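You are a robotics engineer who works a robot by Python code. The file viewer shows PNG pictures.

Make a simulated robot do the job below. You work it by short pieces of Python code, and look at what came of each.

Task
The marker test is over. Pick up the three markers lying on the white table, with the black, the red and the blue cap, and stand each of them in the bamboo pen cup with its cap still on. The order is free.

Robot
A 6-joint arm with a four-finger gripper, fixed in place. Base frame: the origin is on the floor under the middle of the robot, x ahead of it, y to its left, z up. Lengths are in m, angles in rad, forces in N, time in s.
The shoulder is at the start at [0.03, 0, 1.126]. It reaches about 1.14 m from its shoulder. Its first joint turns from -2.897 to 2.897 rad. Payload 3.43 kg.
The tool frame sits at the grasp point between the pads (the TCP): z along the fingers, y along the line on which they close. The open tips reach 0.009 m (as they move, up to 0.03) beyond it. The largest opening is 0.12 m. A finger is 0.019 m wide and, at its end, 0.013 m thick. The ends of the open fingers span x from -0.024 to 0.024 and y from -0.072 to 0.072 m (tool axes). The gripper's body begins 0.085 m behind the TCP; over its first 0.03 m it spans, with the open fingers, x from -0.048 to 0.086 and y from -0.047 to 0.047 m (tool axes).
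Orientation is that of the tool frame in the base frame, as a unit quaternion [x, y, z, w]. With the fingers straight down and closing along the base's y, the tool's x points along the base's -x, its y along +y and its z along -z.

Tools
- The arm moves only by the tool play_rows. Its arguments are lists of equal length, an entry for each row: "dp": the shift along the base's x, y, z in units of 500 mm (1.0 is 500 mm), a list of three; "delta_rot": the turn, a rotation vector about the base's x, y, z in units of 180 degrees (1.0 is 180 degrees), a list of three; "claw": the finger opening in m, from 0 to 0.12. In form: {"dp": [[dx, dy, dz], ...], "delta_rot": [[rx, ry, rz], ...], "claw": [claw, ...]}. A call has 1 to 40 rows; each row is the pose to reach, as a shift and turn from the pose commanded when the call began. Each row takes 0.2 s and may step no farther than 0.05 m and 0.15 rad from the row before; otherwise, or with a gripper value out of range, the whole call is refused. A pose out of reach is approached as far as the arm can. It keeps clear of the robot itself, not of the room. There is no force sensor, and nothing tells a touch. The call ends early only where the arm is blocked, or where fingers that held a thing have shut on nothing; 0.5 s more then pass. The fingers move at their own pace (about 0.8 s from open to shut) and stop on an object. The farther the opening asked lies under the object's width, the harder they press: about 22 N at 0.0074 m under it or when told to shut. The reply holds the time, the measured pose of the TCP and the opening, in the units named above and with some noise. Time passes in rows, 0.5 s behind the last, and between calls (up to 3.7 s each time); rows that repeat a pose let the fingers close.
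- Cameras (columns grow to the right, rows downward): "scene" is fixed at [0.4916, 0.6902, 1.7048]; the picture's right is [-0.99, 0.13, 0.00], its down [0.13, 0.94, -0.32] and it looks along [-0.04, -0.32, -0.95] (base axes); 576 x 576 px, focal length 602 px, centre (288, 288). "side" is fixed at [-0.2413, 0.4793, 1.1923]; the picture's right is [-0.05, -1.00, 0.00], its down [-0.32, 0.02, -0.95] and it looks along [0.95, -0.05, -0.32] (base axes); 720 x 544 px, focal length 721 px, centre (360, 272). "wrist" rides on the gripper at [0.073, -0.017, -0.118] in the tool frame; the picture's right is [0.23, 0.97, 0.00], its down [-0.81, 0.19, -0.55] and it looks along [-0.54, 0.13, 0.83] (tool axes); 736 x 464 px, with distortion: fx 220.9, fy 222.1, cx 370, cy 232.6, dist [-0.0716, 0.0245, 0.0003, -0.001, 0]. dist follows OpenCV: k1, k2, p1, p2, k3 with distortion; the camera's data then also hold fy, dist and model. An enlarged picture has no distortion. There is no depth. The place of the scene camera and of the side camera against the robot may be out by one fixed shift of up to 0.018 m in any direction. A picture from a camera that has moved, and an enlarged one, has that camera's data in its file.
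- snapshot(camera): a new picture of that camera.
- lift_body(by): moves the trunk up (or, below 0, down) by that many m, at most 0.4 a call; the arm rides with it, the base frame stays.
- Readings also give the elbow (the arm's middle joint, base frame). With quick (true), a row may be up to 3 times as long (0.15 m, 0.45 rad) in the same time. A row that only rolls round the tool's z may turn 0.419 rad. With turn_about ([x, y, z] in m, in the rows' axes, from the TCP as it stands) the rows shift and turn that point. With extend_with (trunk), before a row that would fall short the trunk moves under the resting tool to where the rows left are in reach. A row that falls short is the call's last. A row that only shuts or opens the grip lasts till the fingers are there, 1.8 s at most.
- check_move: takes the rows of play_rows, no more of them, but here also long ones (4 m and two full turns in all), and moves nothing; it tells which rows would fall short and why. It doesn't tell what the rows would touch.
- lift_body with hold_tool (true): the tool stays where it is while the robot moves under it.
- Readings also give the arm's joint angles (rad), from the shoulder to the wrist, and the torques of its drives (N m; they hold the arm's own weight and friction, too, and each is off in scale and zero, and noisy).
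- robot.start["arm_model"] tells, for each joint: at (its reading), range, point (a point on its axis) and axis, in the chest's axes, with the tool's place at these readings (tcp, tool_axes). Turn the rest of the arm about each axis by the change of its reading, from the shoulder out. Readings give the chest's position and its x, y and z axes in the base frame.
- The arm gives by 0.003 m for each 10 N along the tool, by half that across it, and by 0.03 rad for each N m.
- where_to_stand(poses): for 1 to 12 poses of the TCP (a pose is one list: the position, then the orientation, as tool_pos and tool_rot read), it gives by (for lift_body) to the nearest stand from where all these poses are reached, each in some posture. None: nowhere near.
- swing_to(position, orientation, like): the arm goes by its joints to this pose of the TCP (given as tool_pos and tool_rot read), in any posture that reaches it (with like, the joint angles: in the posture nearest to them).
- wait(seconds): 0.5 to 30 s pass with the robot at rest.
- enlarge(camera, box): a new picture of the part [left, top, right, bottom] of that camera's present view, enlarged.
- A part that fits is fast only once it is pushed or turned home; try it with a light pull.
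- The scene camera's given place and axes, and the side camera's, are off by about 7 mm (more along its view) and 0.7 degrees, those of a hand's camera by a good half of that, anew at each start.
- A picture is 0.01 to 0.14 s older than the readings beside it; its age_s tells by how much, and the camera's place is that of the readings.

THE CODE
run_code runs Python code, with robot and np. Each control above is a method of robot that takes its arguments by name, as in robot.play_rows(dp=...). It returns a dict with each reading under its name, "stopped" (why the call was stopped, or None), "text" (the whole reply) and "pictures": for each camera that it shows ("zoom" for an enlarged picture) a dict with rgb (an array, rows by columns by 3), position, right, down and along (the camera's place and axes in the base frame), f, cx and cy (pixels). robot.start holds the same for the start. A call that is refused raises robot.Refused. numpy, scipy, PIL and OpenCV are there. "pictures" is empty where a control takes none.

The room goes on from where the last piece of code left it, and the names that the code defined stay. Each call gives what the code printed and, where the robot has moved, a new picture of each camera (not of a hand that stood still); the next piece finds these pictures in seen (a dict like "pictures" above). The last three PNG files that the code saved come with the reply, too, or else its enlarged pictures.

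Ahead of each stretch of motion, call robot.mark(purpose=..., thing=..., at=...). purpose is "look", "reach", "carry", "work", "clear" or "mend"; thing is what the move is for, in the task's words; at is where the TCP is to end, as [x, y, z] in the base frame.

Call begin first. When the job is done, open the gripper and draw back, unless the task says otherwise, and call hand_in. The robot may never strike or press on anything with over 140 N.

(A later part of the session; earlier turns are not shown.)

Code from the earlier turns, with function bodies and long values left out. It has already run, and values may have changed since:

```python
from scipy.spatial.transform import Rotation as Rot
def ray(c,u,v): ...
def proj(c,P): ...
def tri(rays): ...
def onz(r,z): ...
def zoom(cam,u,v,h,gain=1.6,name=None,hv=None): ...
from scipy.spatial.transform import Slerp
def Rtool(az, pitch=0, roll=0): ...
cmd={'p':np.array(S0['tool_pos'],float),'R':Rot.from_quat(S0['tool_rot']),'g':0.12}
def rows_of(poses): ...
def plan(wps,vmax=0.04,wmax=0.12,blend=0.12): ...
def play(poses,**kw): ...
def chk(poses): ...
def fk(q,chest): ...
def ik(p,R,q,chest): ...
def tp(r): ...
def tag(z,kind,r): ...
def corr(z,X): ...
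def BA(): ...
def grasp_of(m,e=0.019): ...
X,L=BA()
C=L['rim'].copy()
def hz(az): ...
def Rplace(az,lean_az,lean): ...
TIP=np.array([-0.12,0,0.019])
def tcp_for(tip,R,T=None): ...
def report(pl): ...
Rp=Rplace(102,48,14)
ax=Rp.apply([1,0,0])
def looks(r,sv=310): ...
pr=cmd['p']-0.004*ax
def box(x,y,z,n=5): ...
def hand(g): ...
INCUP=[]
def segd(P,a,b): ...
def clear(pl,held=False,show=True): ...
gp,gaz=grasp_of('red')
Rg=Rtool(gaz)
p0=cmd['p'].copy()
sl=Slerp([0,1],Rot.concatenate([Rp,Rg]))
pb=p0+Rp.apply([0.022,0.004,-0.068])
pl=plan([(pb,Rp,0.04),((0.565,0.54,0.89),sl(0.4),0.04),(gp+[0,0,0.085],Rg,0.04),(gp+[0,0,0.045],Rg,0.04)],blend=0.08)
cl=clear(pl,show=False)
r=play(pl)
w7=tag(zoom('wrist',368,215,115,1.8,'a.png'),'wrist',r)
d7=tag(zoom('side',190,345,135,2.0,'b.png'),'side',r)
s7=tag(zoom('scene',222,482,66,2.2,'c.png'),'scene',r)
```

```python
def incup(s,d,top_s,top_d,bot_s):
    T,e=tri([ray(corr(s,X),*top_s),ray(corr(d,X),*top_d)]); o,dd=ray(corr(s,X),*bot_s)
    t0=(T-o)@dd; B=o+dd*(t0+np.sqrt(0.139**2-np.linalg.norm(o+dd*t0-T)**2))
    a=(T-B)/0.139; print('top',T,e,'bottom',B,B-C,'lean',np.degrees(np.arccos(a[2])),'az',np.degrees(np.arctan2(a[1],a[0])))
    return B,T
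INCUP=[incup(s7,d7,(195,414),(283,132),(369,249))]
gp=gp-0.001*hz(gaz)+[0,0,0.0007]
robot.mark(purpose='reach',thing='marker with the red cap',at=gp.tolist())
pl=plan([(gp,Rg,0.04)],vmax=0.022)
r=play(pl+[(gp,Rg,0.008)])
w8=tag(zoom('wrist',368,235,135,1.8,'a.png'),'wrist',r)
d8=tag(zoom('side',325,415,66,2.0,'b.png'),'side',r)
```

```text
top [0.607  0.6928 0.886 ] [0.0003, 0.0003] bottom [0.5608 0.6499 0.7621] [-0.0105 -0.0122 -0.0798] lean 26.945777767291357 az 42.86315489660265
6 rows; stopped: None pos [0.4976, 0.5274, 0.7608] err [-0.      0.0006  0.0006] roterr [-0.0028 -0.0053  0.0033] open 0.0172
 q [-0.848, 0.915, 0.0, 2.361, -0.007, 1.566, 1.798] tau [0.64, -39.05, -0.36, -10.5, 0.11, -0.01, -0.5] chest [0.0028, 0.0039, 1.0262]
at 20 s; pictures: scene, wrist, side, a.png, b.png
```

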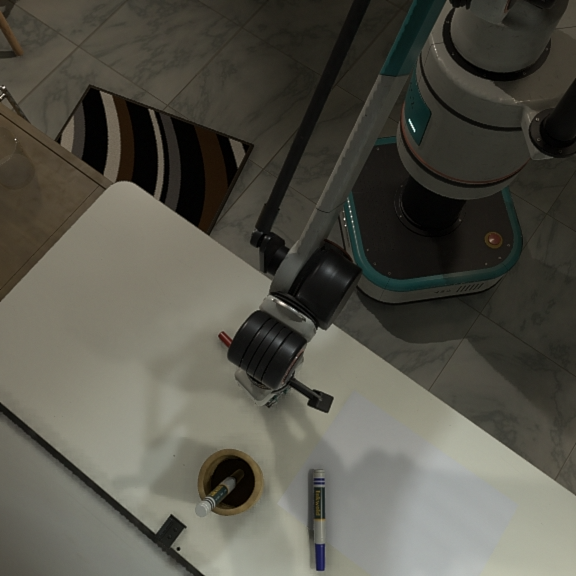

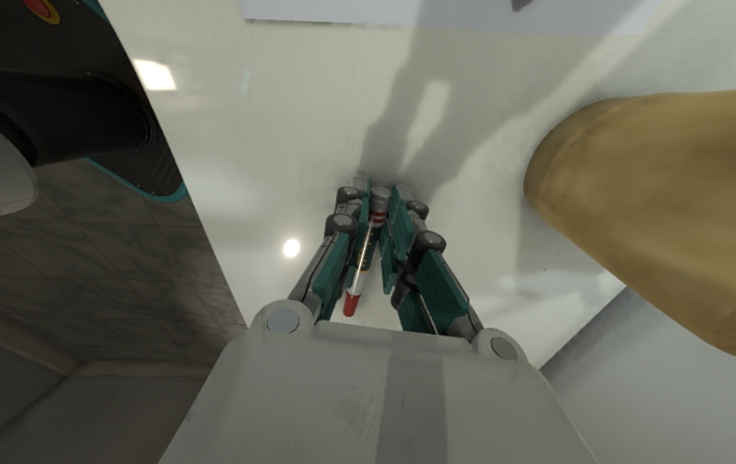

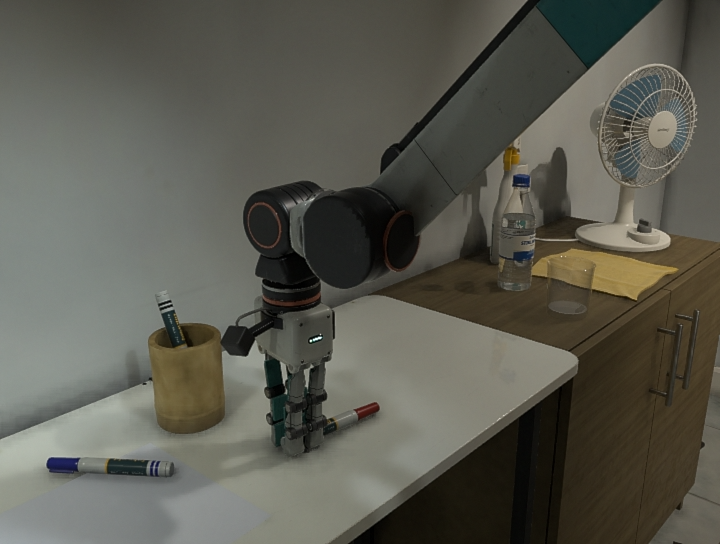

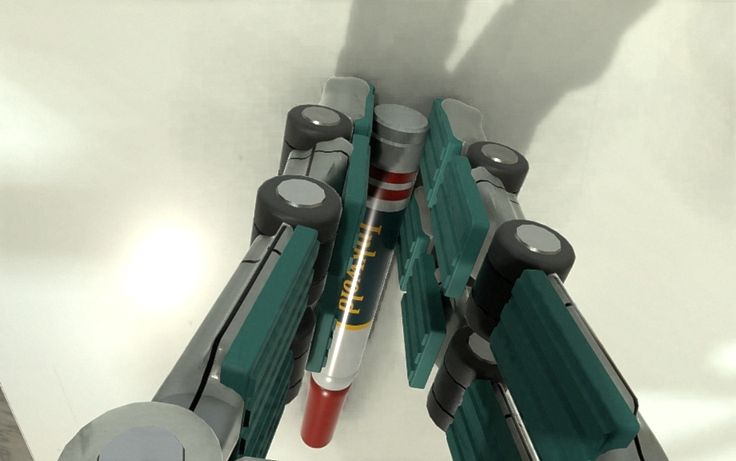

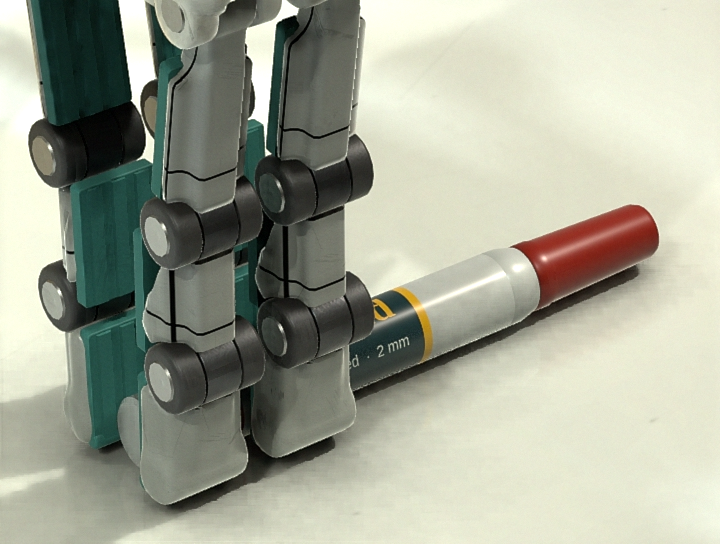

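```python
TIP=np.array([-0.1185,0,0.0205])
u,v=hz(43),hz(133)
Rp=Rplace(108,43,10); ax=Rp.apply([1,0,0])
tipF=C-0.010*u-0.021*v; tipF[2]=0.763
tipH=tipF+ax*(0.860-tipF[2])/ax[2]
pH=tcp_for(tipH,Rp); pF=tcp_for(tipF,Rp)
sl=Slerp([0,1],Rot.concatenate([cmd['R'],Rp]))
p0=cmd['p'].copy()
pl=plan([(p0+[0,0,0.06],cmd['R'],0.008),((0.555,0.565,0.962),sl(0.55),0.008),(pH+ax*0.025,Rp,0.008),(pH,Rp,0.008)],blend=0.08)
print('hand: cup table wall black | marker: cup table black')
cl=clear(pl+[(pH+(pF-pH)*t,Rp,0.008) for t in (.25,.5,.75,1)]+[(pF,Rp,0.04)],held=True)
print(robot.check_move(**rows_of(pl+[(pF,Rp,0.008)]))['text'])
```

```text
hand: cup table wall black | marker: cup table black
[0.4976 0.5268 0.7732] [0.054 0.014 0.22  0.09  0.092 0.012 0.113]
[0.4982 0.5272 0.7993] [0.066 0.04  0.22  0.096 0.092 0.037 0.113]
[0.5045 0.5314 0.8359] [0.061 0.074 0.216 0.102 0.083 0.063 0.116]
[0.5124 0.5366 0.8567] [0.056 0.093 0.212 0.103 0.073 0.071 0.117]
[0.5203 0.5419 0.8762] [0.051 0.11  0.208 0.104 0.066 0.078 0.118]
[0.5282 0.5471 0.8957] [0.056 0.128 0.201 0.106 0.068 0.086 0.119]
[0.5361 0.5524 0.9152] [0.067 0.147 0.195 0.107 0.075 0.095 0.121]
[0.5439 0.5576 0.9347] [0.076 0.166 0.189 0.109 0.083 0.105 0.122]
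[0.5522 0.5642 0.9524] [0.084 0.183 0.179 0.11  0.087 0.114 0.122]
[0.5613 0.5742 0.965 ] [0.091 0.196 0.165 0.106 0.081 0.119 0.117]
[0.5712 0.5876 0.973 ] [0.095 0.204 0.149 0.095 0.066 0.121 0.105]
[0.5814 0.6018 0.9798] [0.102 0.212 0.132 0.084 0.047 0.124 0.09 ]
[0.5916 0.6159 0.9867] [0.11  0.22  0.115 0.077 0.029 0.128 0.071]
[0.6017 0.6301 0.9935] [0.119 0.228 0.097 0.075 0.024 0.134 0.049]
[0.61   0.6417 0.9955] [0.123 0.221 0.083 0.074 0.027 0.136 0.029]
[0.6137 0.6476 0.9892] [0.118 0.204 0.077 0.068 0.023 0.131 0.016]
[0.6123 0.6463 0.9782] [0.106 0.193 0.078 0.058 0.014 0.119 0.014]
[0.6092 0.6433 0.954 ] [0.082 0.169 0.083 0.036 0.005 0.095 0.008]
[0.6061 0.6404 0.9297] [0.058 0.145 0.087 0.02  0.005 0.071 0.004]
[0.6029 0.6375 0.9055] [0.033 0.12  0.091 0.015 0.005 0.047 0.002]
[0.5998 0.6346 0.8812] [0.009 0.096 0.096 0.012 0.003 0.022 0.002]
[0.5998 0.6346 0.8812] [0.008 0.096 0.086 0.013 0.003 0.022 0.002]
every row is in reach
at 20 s; pictures: scene, wrist, side
```

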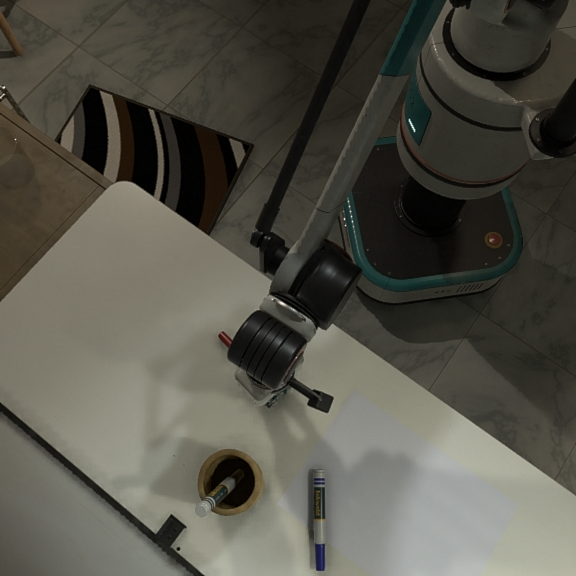

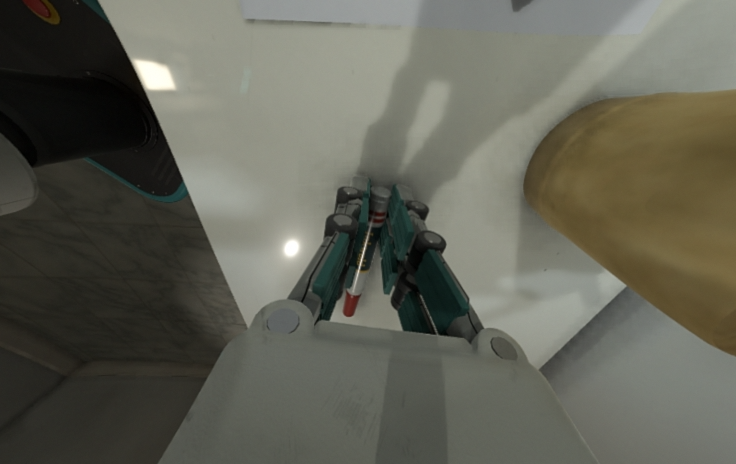

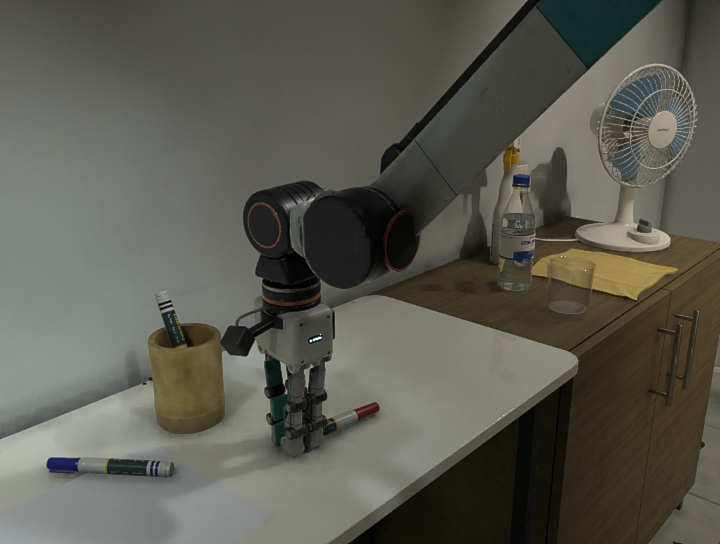

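```python
robot.mark(purpose='carry',thing='marker with the red cap',at=pF.tolist())
r=play(pl)
w9,d9,s9=looks(r)
```

```text
17 rows; stopped: None pos [0.6133, 0.6451, 0.9788] err [ 0.001  -0.0012  0.0006] roterr [-0.003  -0.0018  0.0037] open 0.0172
 q [-0.562, 1.066, 0.0, 2.199, 1.492, 1.333, 1.742] tau [0.79, -44.52, -0.62, -12.96, 2.51, 0.06, -0.42] chest [0.0043, 0.0031, 1.0262]
wrist [[316.0, 389.0], [405.0, 60.0], [283.0, 374.0]]
side [[376.0, 287.0], [321.0, -16.0], [345.0, 343.0]]
scene [[242.0, 256.0], [113.0, 322.0], [320.0, 288.0]]
at 24 s; pictures: scene, wrist, side, a.png, b.png, c.png
```

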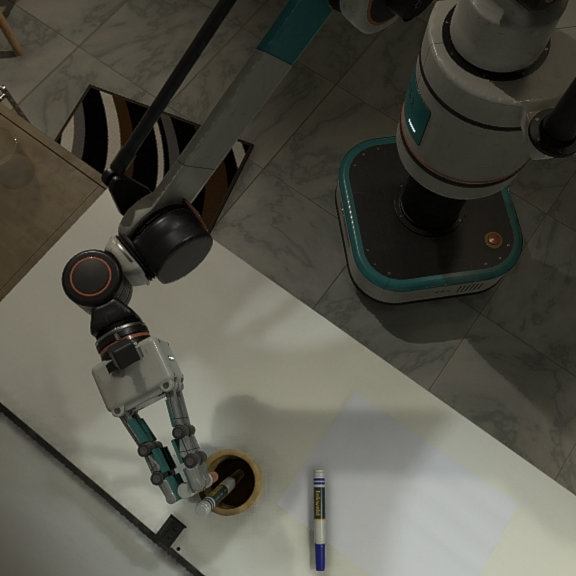

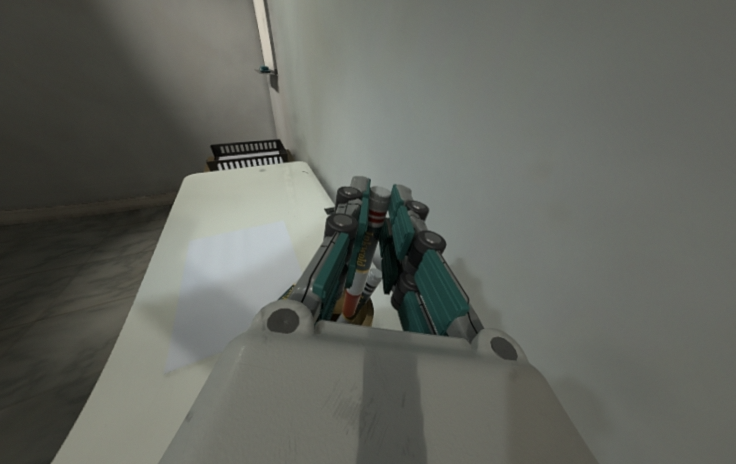

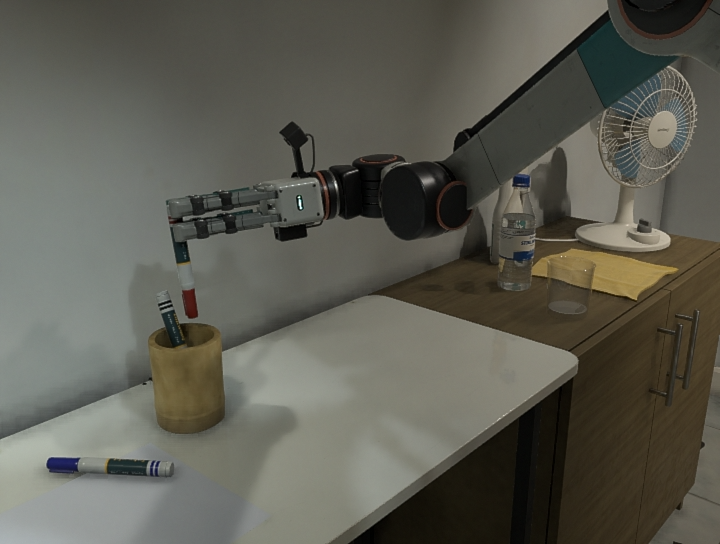

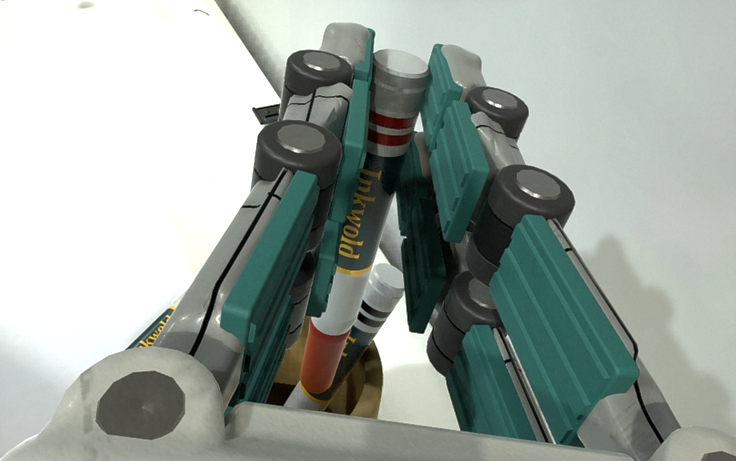

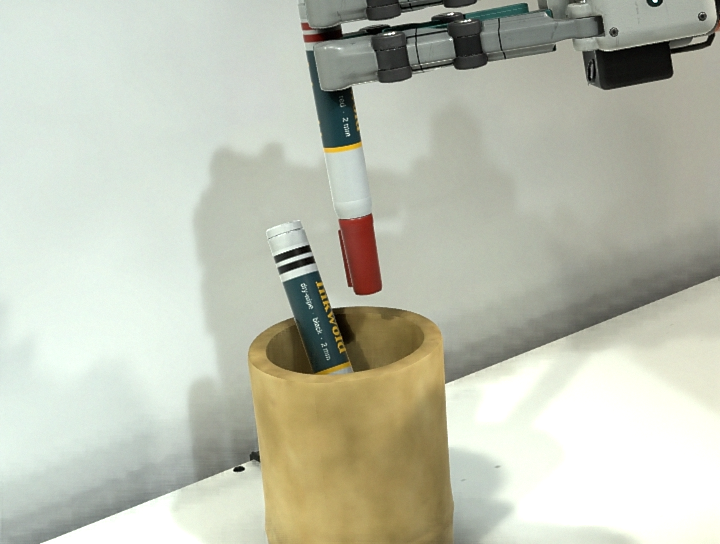

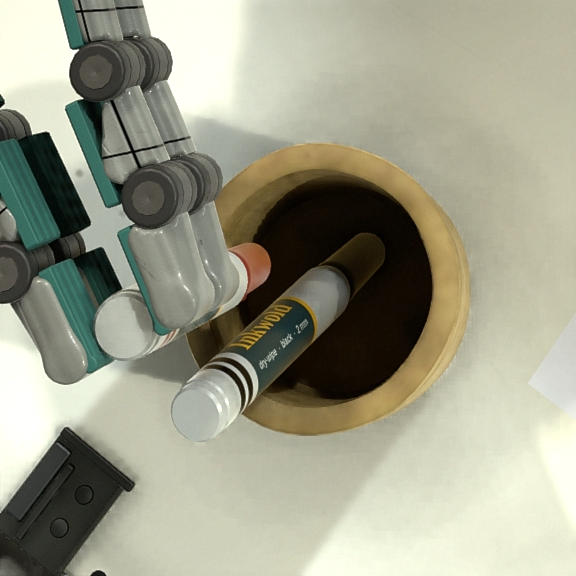

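```python
t,e=tri([ray(corr(d9,X),368,290),ray(corr(s9,X),252,262)]); print(t,e,tipH,'uv err',(t-tipH)@u,(t-tipH)@v)
off=t-tipH
assert np.linalg.norm(off)<0.005
pF2=pF-off*[0.7,0.7,1]
r=play(plan([(pF2,Rp,0.008)],vmax=0.024))
w10,d10,s10=looks(r,345)
```

```text
[0.5891 0.6528 0.8602] [0.0006, 0.0006] [0.5908 0.6516 0.86  ] uv err -0.00042327429207876505 0.0020292997342726583
7 rows; stopped: None pos [0.6001, 0.6337, 0.883] err [-0.0009 -0.0001  0.002 ] roterr [-0.0048 -0.0015 -0.0053] open 0.0172
 q [-0.557, 1.197, 0.0, 2.361, 1.492, 1.33, 1.744] tau [0.39, -45.22, -0.4, -11.86, 2.49, -0.07, -0.39] chest [0.0043, 0.0032, 1.0262]
wrist [[314.0, 381.0], [402.0, 49.0], [320.0, 189.0]]
side [[411.0, 393.0], [358.0, 104.0], [345.0, 250.0]]
scene [[312.0, 222.0], [211.0, 275.0], [320.0, 288.0]]
at 25 s; pictures: scene, wrist, side, a.png, b.png, c.png
```

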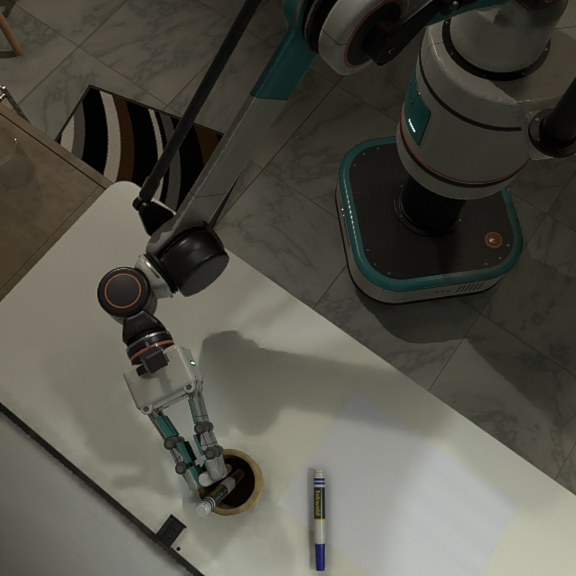

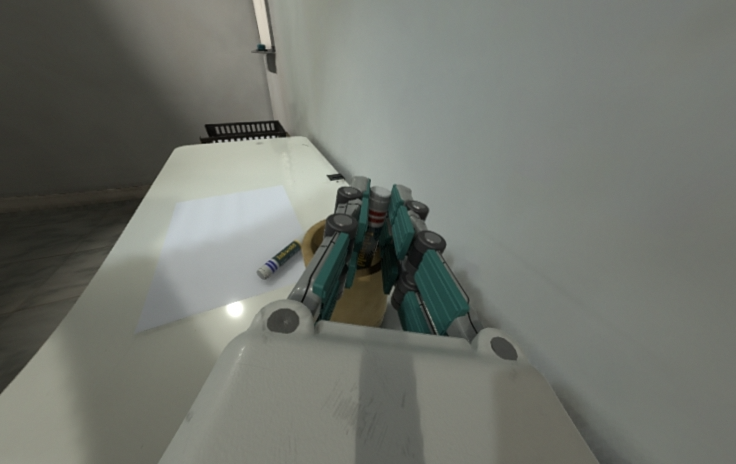

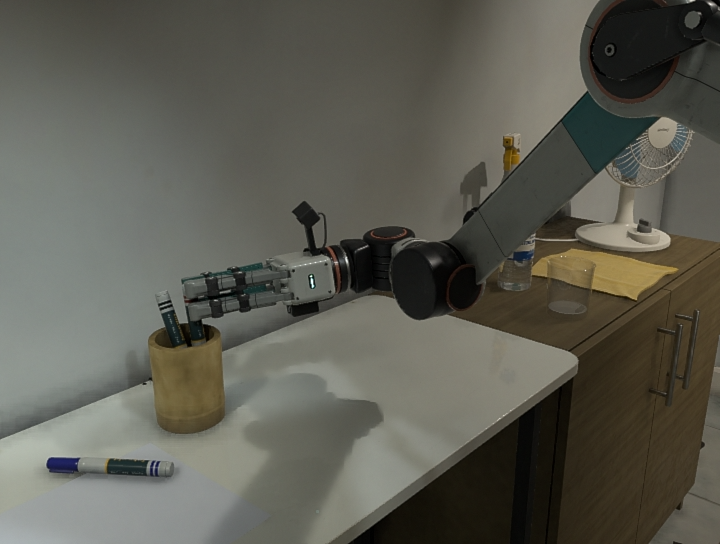

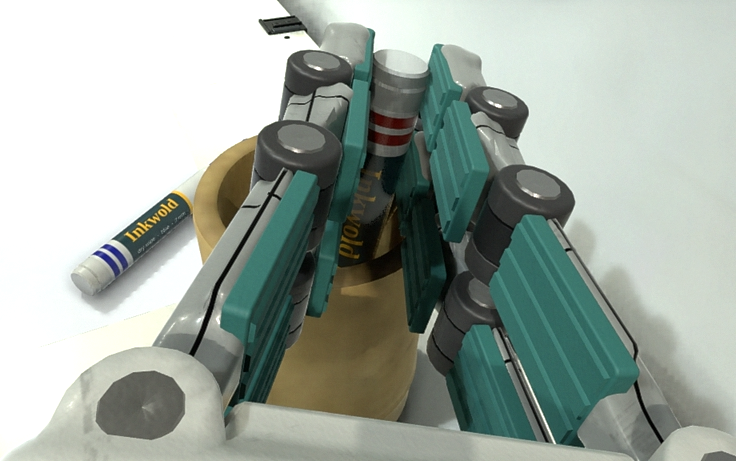

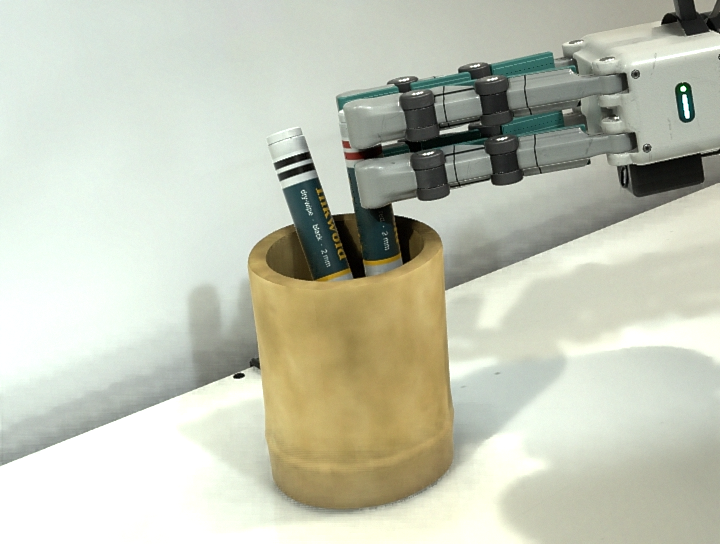

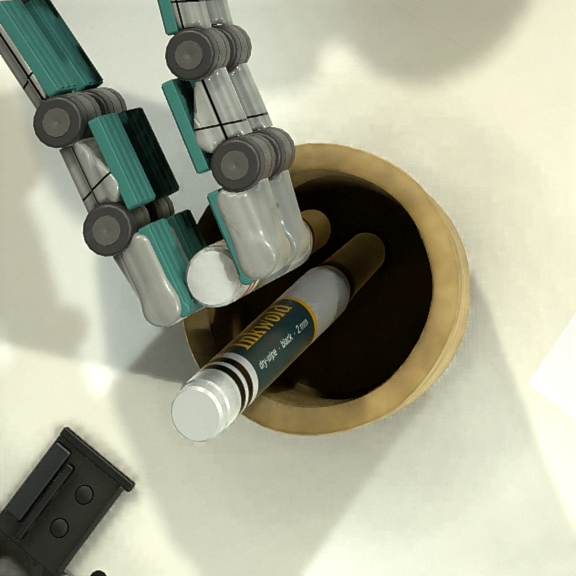

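```python
robot.mark(purpose='clear',thing='marker with the red cap',at=cmd['p'].tolist())
r=play([(cmd['p'],Rp,0.04)])
w11,d11,s11=looks(r,345)
def swingtwist(Ra,Rb,sign=None):
    za,zb=Ra.apply([0,0,1]),Rb.apply([0,0,1]); w=np.cross(za,zb); w=w/np.linalg.norm(w)*np.arccos(za@zb)
    tw=((Rot.from_rotvec(w)*Ra).inv()*Rb).as_rotvec()[2]; print('swing',np.linalg.norm(w),'twist',tw)
    return lambda s,t: Rot.from_rotvec(w*s)*Ra*Rot.from_rotvec([0,0,tw*t])
gp,gaz=grasp_of('blu'); gp[2]=0.7604; Rg=Rtool(gaz)
st=swingtwist(Rp,Rg)
p0=cmd['p'].copy(); pb=p0+Rp.apply([0.014,0.002,-0.05])
pl=plan([(pb,Rp,0.04),((0.565,0.555,0.90),st(0.35,0.2),0.04),((0.485,0.585,0.885),st(0.75,0.6),0.04),(gp+[0,0,0.085],Rg,0.04),(gp+[0,0,0.045],Rg,0.04)],blend=0.06,wmax=0.145)
cl=clear(pl); print(robot.check_move(**rows_of(pl))['text'])
```

```text
1 rows; stopped: None pos [0.5999, 0.6338, 0.8832] err [-0.0011  0.      0.0022] roterr [-0.0045 -0.0013 -0.0013] open 0.0402
 q [-0.559, 1.196, 0.0, 2.361, 1.491, 1.33, 1.745] tau [0.95, -44.23, 0.01, -11.6, 2.58, -0.07, -0.49] chest [0.0042, 0.0031, 1.0262]
wrist [[315.0, 380.0], [402.0, 49.0], [321.0, 190.0]]
side [[411.0, 393.0], [358.0, 104.0], [345.0, 250.0]]
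scene [[312.0, 222.0], [212.0, 275.0], [320.0, 288.0]]
swing 1.4973434031259116 twist -2.8338414662845968
[0.6059 0.6223 0.8853] [0.013 0.1   0.09  0.027]
[0.6124 0.6    0.8933] [0.025 0.114 0.102 0.051]
[0.6074 0.5814 0.8984] [0.035 0.134 0.12  0.07 ]
[0.5973 0.5746 0.8989] [0.038 0.133 0.133 0.073]
[0.5869 0.5683 0.8993] [0.041 0.129 0.146 0.077]
[0.5766 0.5623 0.8996] [0.045 0.125 0.157 0.082]
[0.5663 0.5588 0.8993] [0.047 0.122 0.165 0.086]
[0.5565 0.5587 0.8983] [0.045 0.12  0.171 0.085]
[0.5473 0.5616 0.8967] [0.041 0.117 0.173 0.081]
[0.5383 0.565  0.895 ] [0.038 0.115 0.176 0.078]
[0.5292 0.5684 0.8933] [0.037 0.113 0.179 0.077]
[0.5202 0.5718 0.8916] [0.036 0.113 0.183 0.078]
[0.5111 0.5752 0.8899] [0.036 0.113 0.185 0.081]
[0.5021 0.5786 0.8882] [0.037 0.113 0.188 0.086]
[0.4933 0.5825 0.8863] [0.04  0.114 0.192 0.091]
[0.4857 0.5892 0.8834] [0.042 0.113 0.194 0.096]
[0.4798 0.5986 0.8794] [0.043 0.111 0.192 0.095]
[0.4752 0.6099 0.8746] [0.037 0.106 0.185 0.088]
[0.4706 0.6215 0.8699] [0.03  0.103 0.18  0.079]
[0.4661 0.633  0.8651] [0.026 0.099 0.17  0.074]
[0.4615 0.6445 0.8603] [0.022 0.096 0.156 0.072]
[0.457  0.656  0.8555] [0.021 0.093 0.144 0.074]
[0.4525 0.6675 0.8496] [0.026 0.088 0.135 0.077]
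[0.4486 0.6773 0.8365] [0.034 0.077 0.129 0.081]
[0.4474 0.6803 0.8167] [0.035 0.058 0.127 0.077]
[0.4474 0.6803 0.8054] [0.035 0.046 0.127 0.074]
every row is in reach
at 26 s; pictures: scene, wrist, side, a.png, b.png, c.png
```

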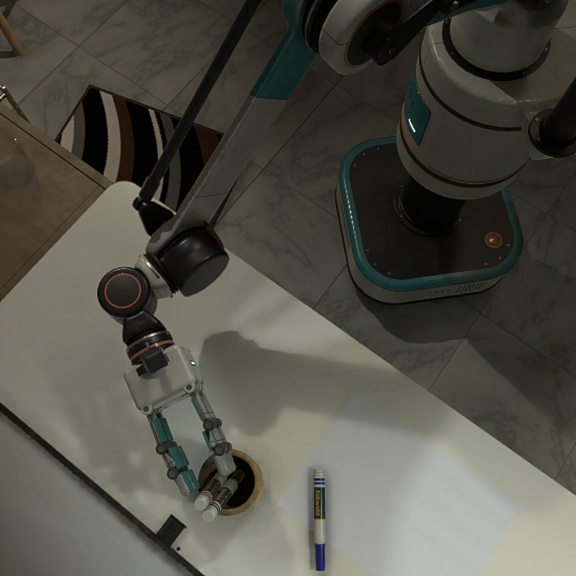

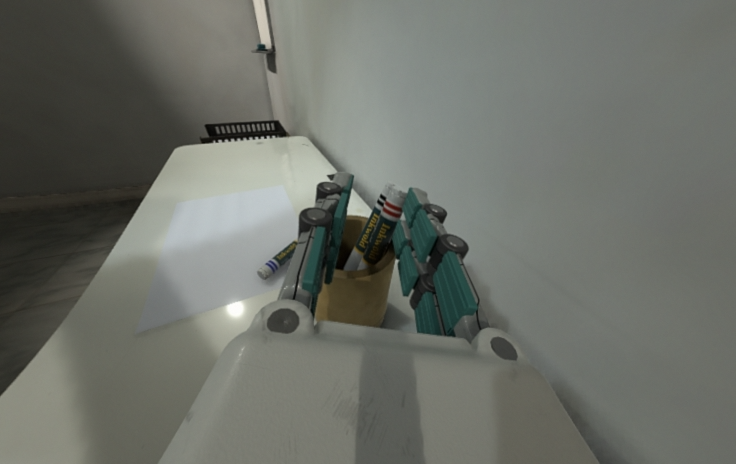

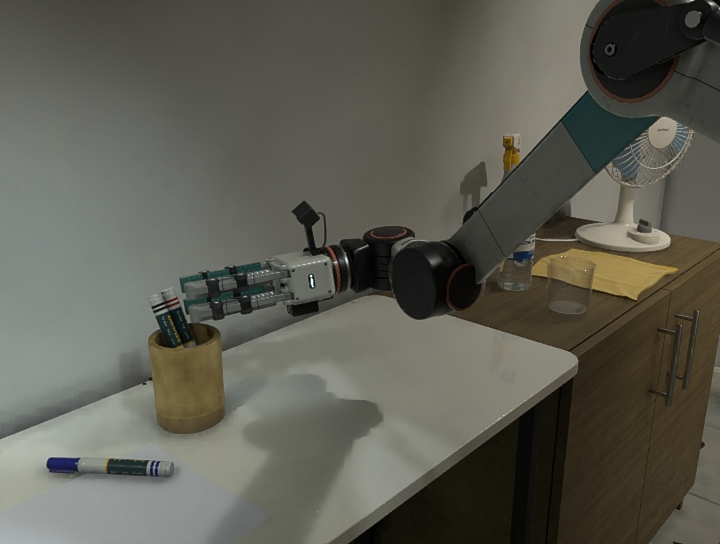

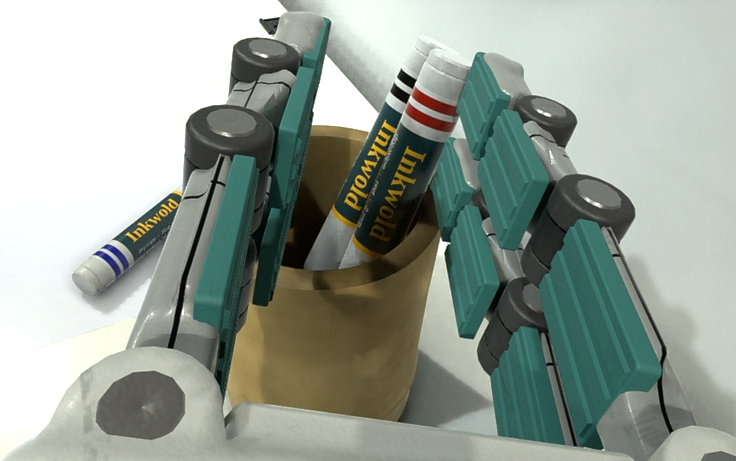

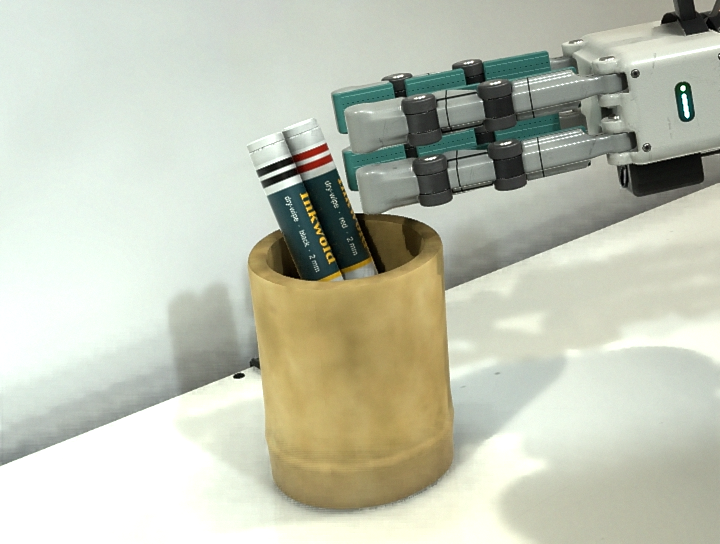

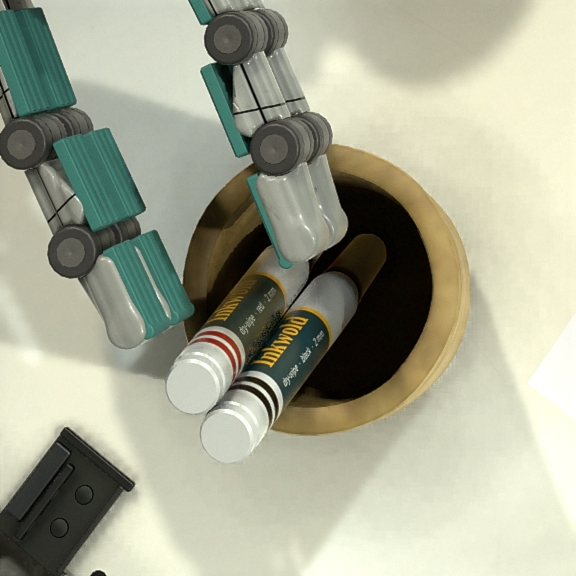

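```python
robot.mark(purpose='reach',thing='marker with the blue cap',at=gp.tolist())
r=play(pl)
w12=tag(zoom('wrist',368,215,115,1.8,'a.png'),'wrist',r)
d12=tag(zoom('side',150,400,135,2.0,'b.png'),'side',r)
s12=tag(zoom('scene',222,482,66,2.2,'c.png'),'scene',r)
for n in ('blu_end','blu_cap'): print(n,proj(corr(w12,X),L[n]))
```

```text
26 rows; stopped: None pos [0.4482, 0.6811, 0.8063] err [0.0008 0.0008 0.0009] roterr [0.0045 0.0039 0.0046] open 0.0401
 q [-1.018, 1.033, 0.0, 2.077, 0.005, 1.566, -0.41] tau [-0.18, -44.27, -0.31, -12.95, 0.15, -0.07, -0.44] chest [0.0029, 0.0046, 1.0269]
blu_end [[396.906   92.9945]]
blu_cap [[310.1556 442.6057]]
at 32 s; pictures: scene, wrist, side, a.png, b.png, c.png
```

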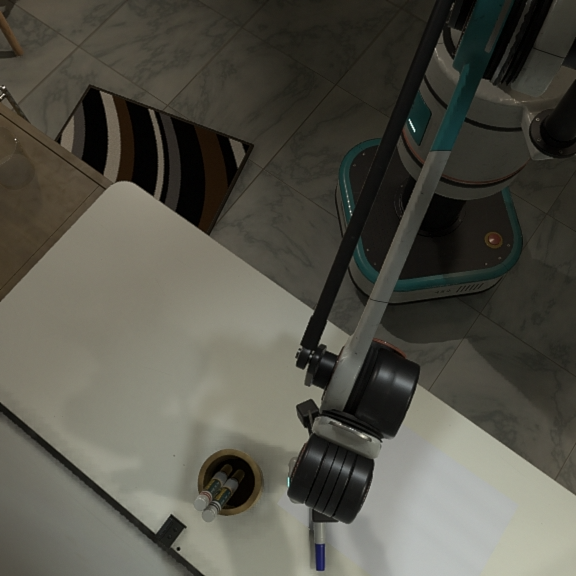

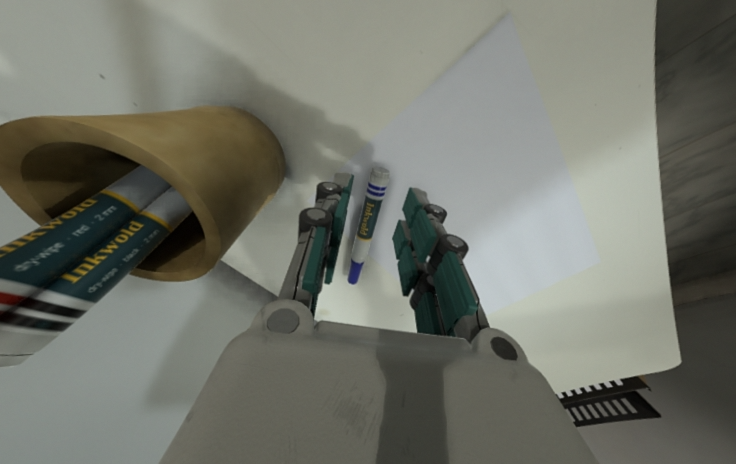

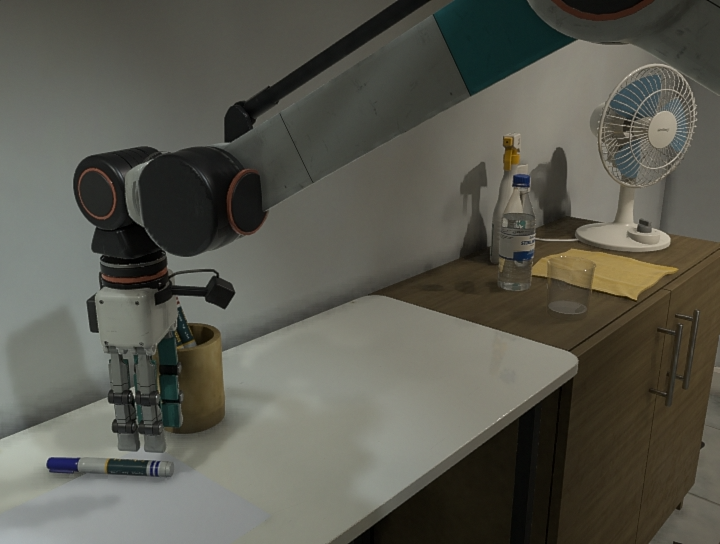

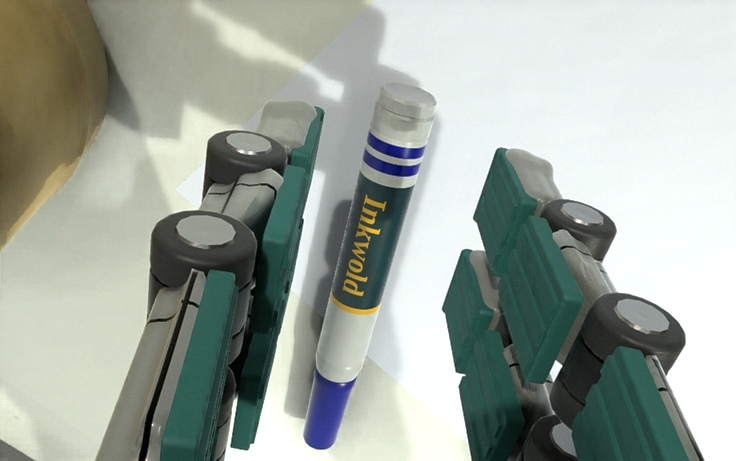

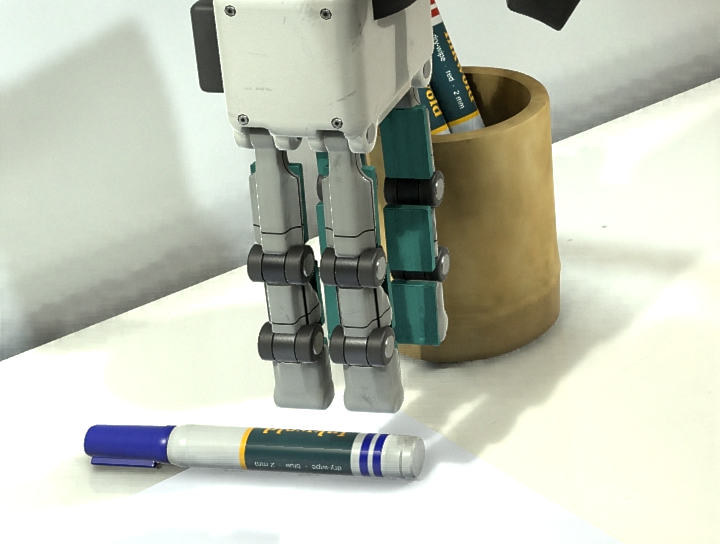

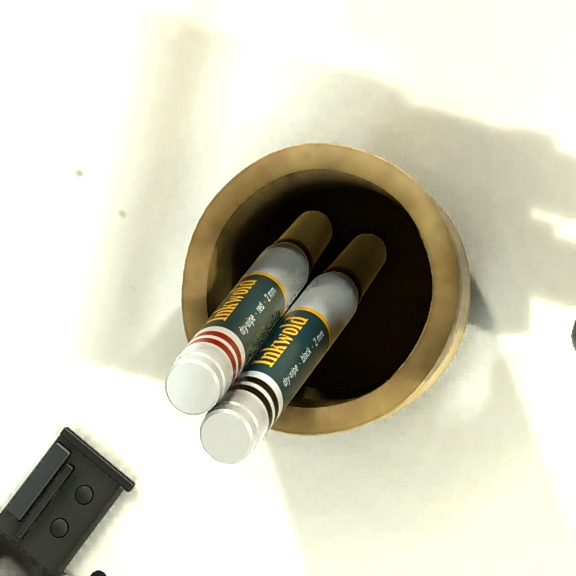

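```python
INCUP=[incup(s11,d11,(226,437),(265,141),(369,250)),incup(s11,d11,(194,387),(300,126),(314,227))]
e_=onz(ray(corr(w12,X),409,96),0.7407); c_=onz(ray(corr(w12,X),319,439),0.7407)
print(e_-L['blu_end'],c_-L['blu_cap'])
gp=gp+(e_-L['blu_end'])*[1,1,0]-np.array([0.0008,0.0008,0])
robot.mark(purpose='reach',thing='marker with the blue cap',at=gp.tolist())
r=play(plan([(gp,Rg,0.04)],vmax=0.022))
w13=tag(zoom('wrist',368,215,115,1.6,'a.png'),'wrist',r)
d13=tag(zoom('side',140,455,60,1.8,'b.png'),'side',r)
```

```text
top [0.5991 0.6998 0.8846] [0.0001, 0.0001] bottom [0.561  0.6502 0.7605] [-0.0104 -0.012  -0.0813] lean 26.76871719686251 az 52.49651415130238
top [0.6062 0.685  0.889 ] [0.0001, 0.0001] bottom [0.5786 0.64   0.7604] [ 0.0072 -0.0221 -0.0814] lean 22.341841717363543 az 58.44326201449289
[-0.0034  0.0006  0.    ] [-0.0033 -0.0021 -0.0001]
5 rows; stopped: None pos [0.4439, 0.6819, 0.7593] err [ 0.0007  0.0018 -0.0011] roterr [0.0045 0.0039 0.0033] open 0.0404
 q [-1.025, 1.098, 0.0, 2.143, 0.003, 1.566, -0.403] tau [0.37, -43.42, -0.16, -11.68, 0.1, 0.01, -0.48] chest [0.0028, 0.0045, 1.0269]
at 33 s; pictures: scene, wrist, side, a.png, b.png
```

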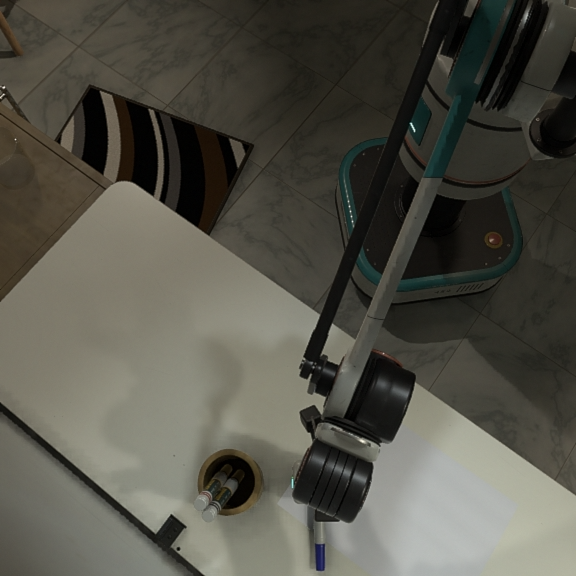

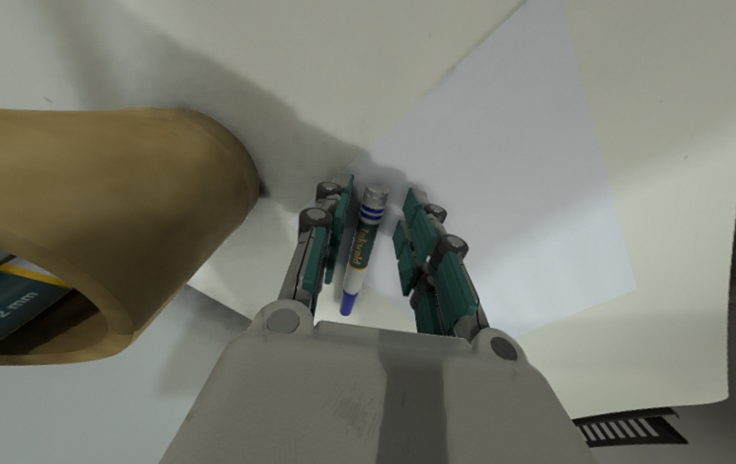

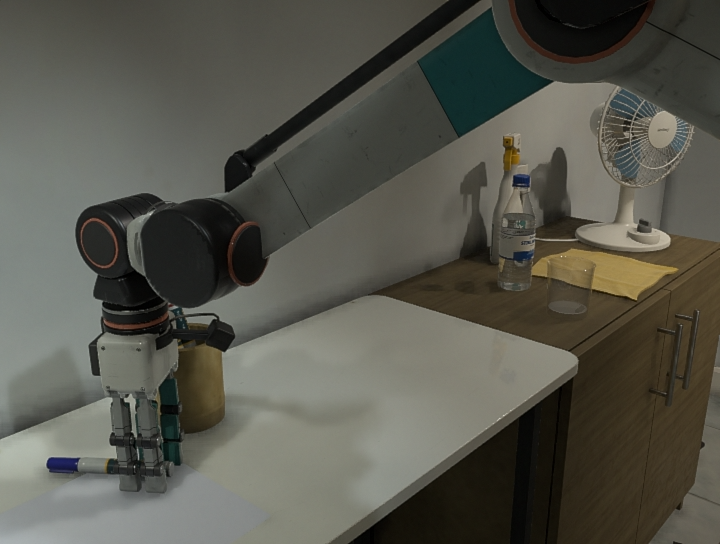

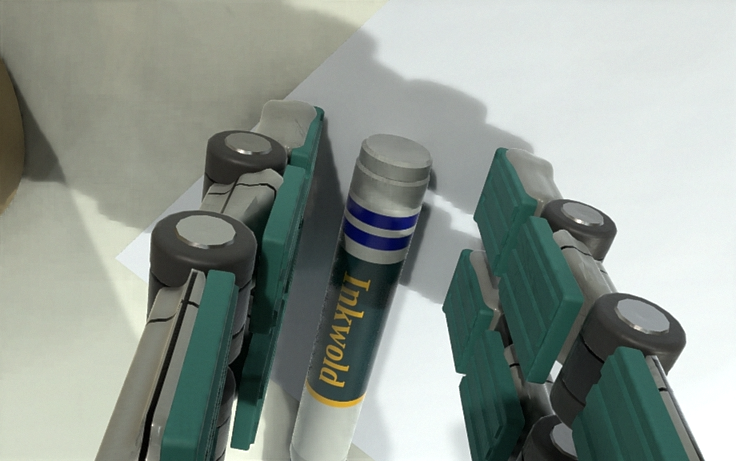

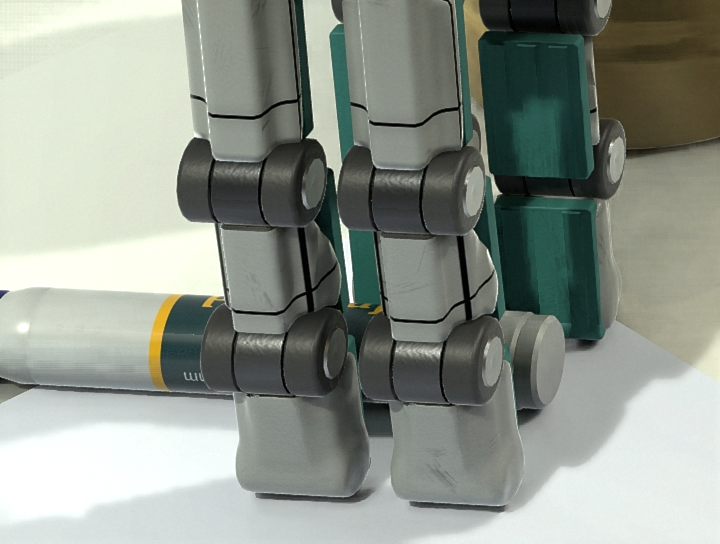

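```python
gp2=gp+Rg.apply([0,-0.0025,-0.001])
r=play([(gp2,Rg,0.03),(gp2,Rg,0.008)])
w14=tag(zoom('wrist',368,235,135,1.6,'a.png'),'wrist',r)
d14=tag(zoom('side',125,455,85,1.8,'b.png'),'side',r)
TIP=np.array([-0.119,0,0.0195])
u,v=hz(52.5),hz(142.5)
Rp=Rplace(-8,52.5,10); ax=Rp.apply([1,0,0])
tipF=C-0.009*u+0.0212*v; tipF[2]=0.762
tipH=tipF+ax*(0.860-tipF[2])/ax[2]
pH=tcp_for(tipH,Rp); pF=tcp_for(tipF,Rp)
st=swingtwist(Rg,Rp)
p0=cmd['p'].copy()
pl=plan([(p0+[0,0,0.06],Rg,0.008),((0.478,0.685,0.955),st(0.45,0.55),0.008),(pH+ax*0.025,Rp,0.008),(pH,Rp,0.008)],blend=0.07,wmax=0.13)
print('hand: cup table wall black red| marker: cup table black red')
cl=clear(pl+[(pH+(pF-pH)*t,Rp,0.008) for t in (.25,.5,.75,1)]+[(pF,Rp,0.04)],held=True)
print('tip to wall',min(1.005-(p+R.apply(TIP))[:2]@[0.697,0.717] for p,R,g in pl))
print(robot.check_move(**rows_of(pl+[(pF,Rp,0.008),(pF+Rp.apply([0.03,0,-0.06]),Rp,0.008)]))['text'])
```

```text
2 rows; stopped: None pos [0.4463, 0.6819, 0.7614] err [0.0006 0.0021 0.    ] roterr [0.003  0.0026 0.0033] open 0.0173
 q [-1.021, 1.101, 0.0, 2.136, 0.003, 1.567, -0.405] tau [1.16, -44.74, -0.23, -11.89, 0.16, -0.1, -0.44] chest [0.0029, 0.0046, 1.0269]
swing 1.4851833266257226 twist -1.7231377533404226
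hand: cup table wall black red| marker: cup table black red
[0.4457 0.6798 0.7747] [0.038 0.016 0.129 0.079 0.097 0.073 0.015 0.101 0.12 ]
[0.446  0.6798 0.8012] [0.048 0.042 0.129 0.084 0.101 0.073 0.041 0.103 0.121]
[0.4494 0.6804 0.8355] [0.044 0.074 0.129 0.09  0.103 0.068 0.071 0.106 0.121]
[0.453  0.681  0.8517] [0.042 0.088 0.131 0.089 0.102 0.061 0.082 0.104 0.118]
[0.4567 0.6815 0.8668] [0.038 0.101 0.136 0.088 0.099 0.055 0.091 0.103 0.114]
[0.4603 0.6821 0.8819] [0.039 0.114 0.14  0.088 0.096 0.053 0.1   0.102 0.111]
[0.464  0.6827 0.897 ] [0.049 0.127 0.142 0.088 0.094 0.056 0.108 0.101 0.108]
[0.4676 0.6833 0.9121] [0.062 0.141 0.147 0.088 0.092 0.064 0.116 0.101 0.106]
[0.4713 0.6839 0.9271] [0.075 0.155 0.149 0.089 0.091 0.075 0.124 0.101 0.104]
[0.4752 0.6846 0.9418] [0.085 0.168 0.148 0.092 0.093 0.085 0.132 0.102 0.103]
[0.4812 0.6859 0.9538] [0.089 0.18  0.145 0.095 0.096 0.091 0.135 0.102 0.102]
[0.4892 0.6878 0.9619] [0.089 0.188 0.139 0.095 0.098 0.089 0.133 0.099 0.101]
[0.4982 0.69   0.9676] [0.09  0.194 0.132 0.092 0.097 0.082 0.129 0.094 0.097]
[0.5072 0.6923 0.9733] [0.093 0.201 0.123 0.087 0.093 0.072 0.127 0.088 0.092]
[0.5162 0.6945 0.9789] [0.099 0.209 0.113 0.082 0.087 0.059 0.127 0.079 0.085]
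[0.5253 0.6967 0.9845] [0.107 0.217 0.104 0.079 0.083 0.043 0.128 0.069 0.076]
[0.5343 0.699  0.9902] [0.116 0.225 0.095 0.078 0.08  0.029 0.13  0.056 0.064]
[0.5433 0.7012 0.9958] [0.123 0.233 0.087 0.079 0.08  0.025 0.135 0.04  0.049]
[0.5506 0.7026 0.9968] [0.125 0.223 0.08  0.078 0.078 0.027 0.136 0.026 0.034]
[0.5541 0.7024 0.99  ] [0.118 0.208 0.077 0.071 0.071 0.023 0.131 0.016 0.024]
[0.5529 0.7008 0.9789] [0.107 0.196 0.079 0.06  0.061 0.013 0.119 0.014 0.024]
[0.5503 0.6974 0.9544] [0.082 0.172 0.084 0.038 0.042 0.005 0.095 0.009 0.022]
[0.5476 0.694  0.9299] [0.058 0.147 0.088 0.021 0.029 0.005 0.07  0.005 0.022]
[0.545  0.6906 0.9054] [0.033 0.123 0.092 0.016 0.027 0.005 0.046 0.003 0.022]
[0.5424 0.6871 0.8809] [0.009 0.098 0.096 0.013 0.024 0.003 0.021 0.003 0.022]
[0.5424 0.6871 0.8809] [0.008 0.098 0.087 0.015 0.028 0.003 0.021 0.003 0.022]
tip to wall 0.11048896330145752
every row is in reach
at 34 s; pictures: scene, wrist, side, a.png, b.png
```

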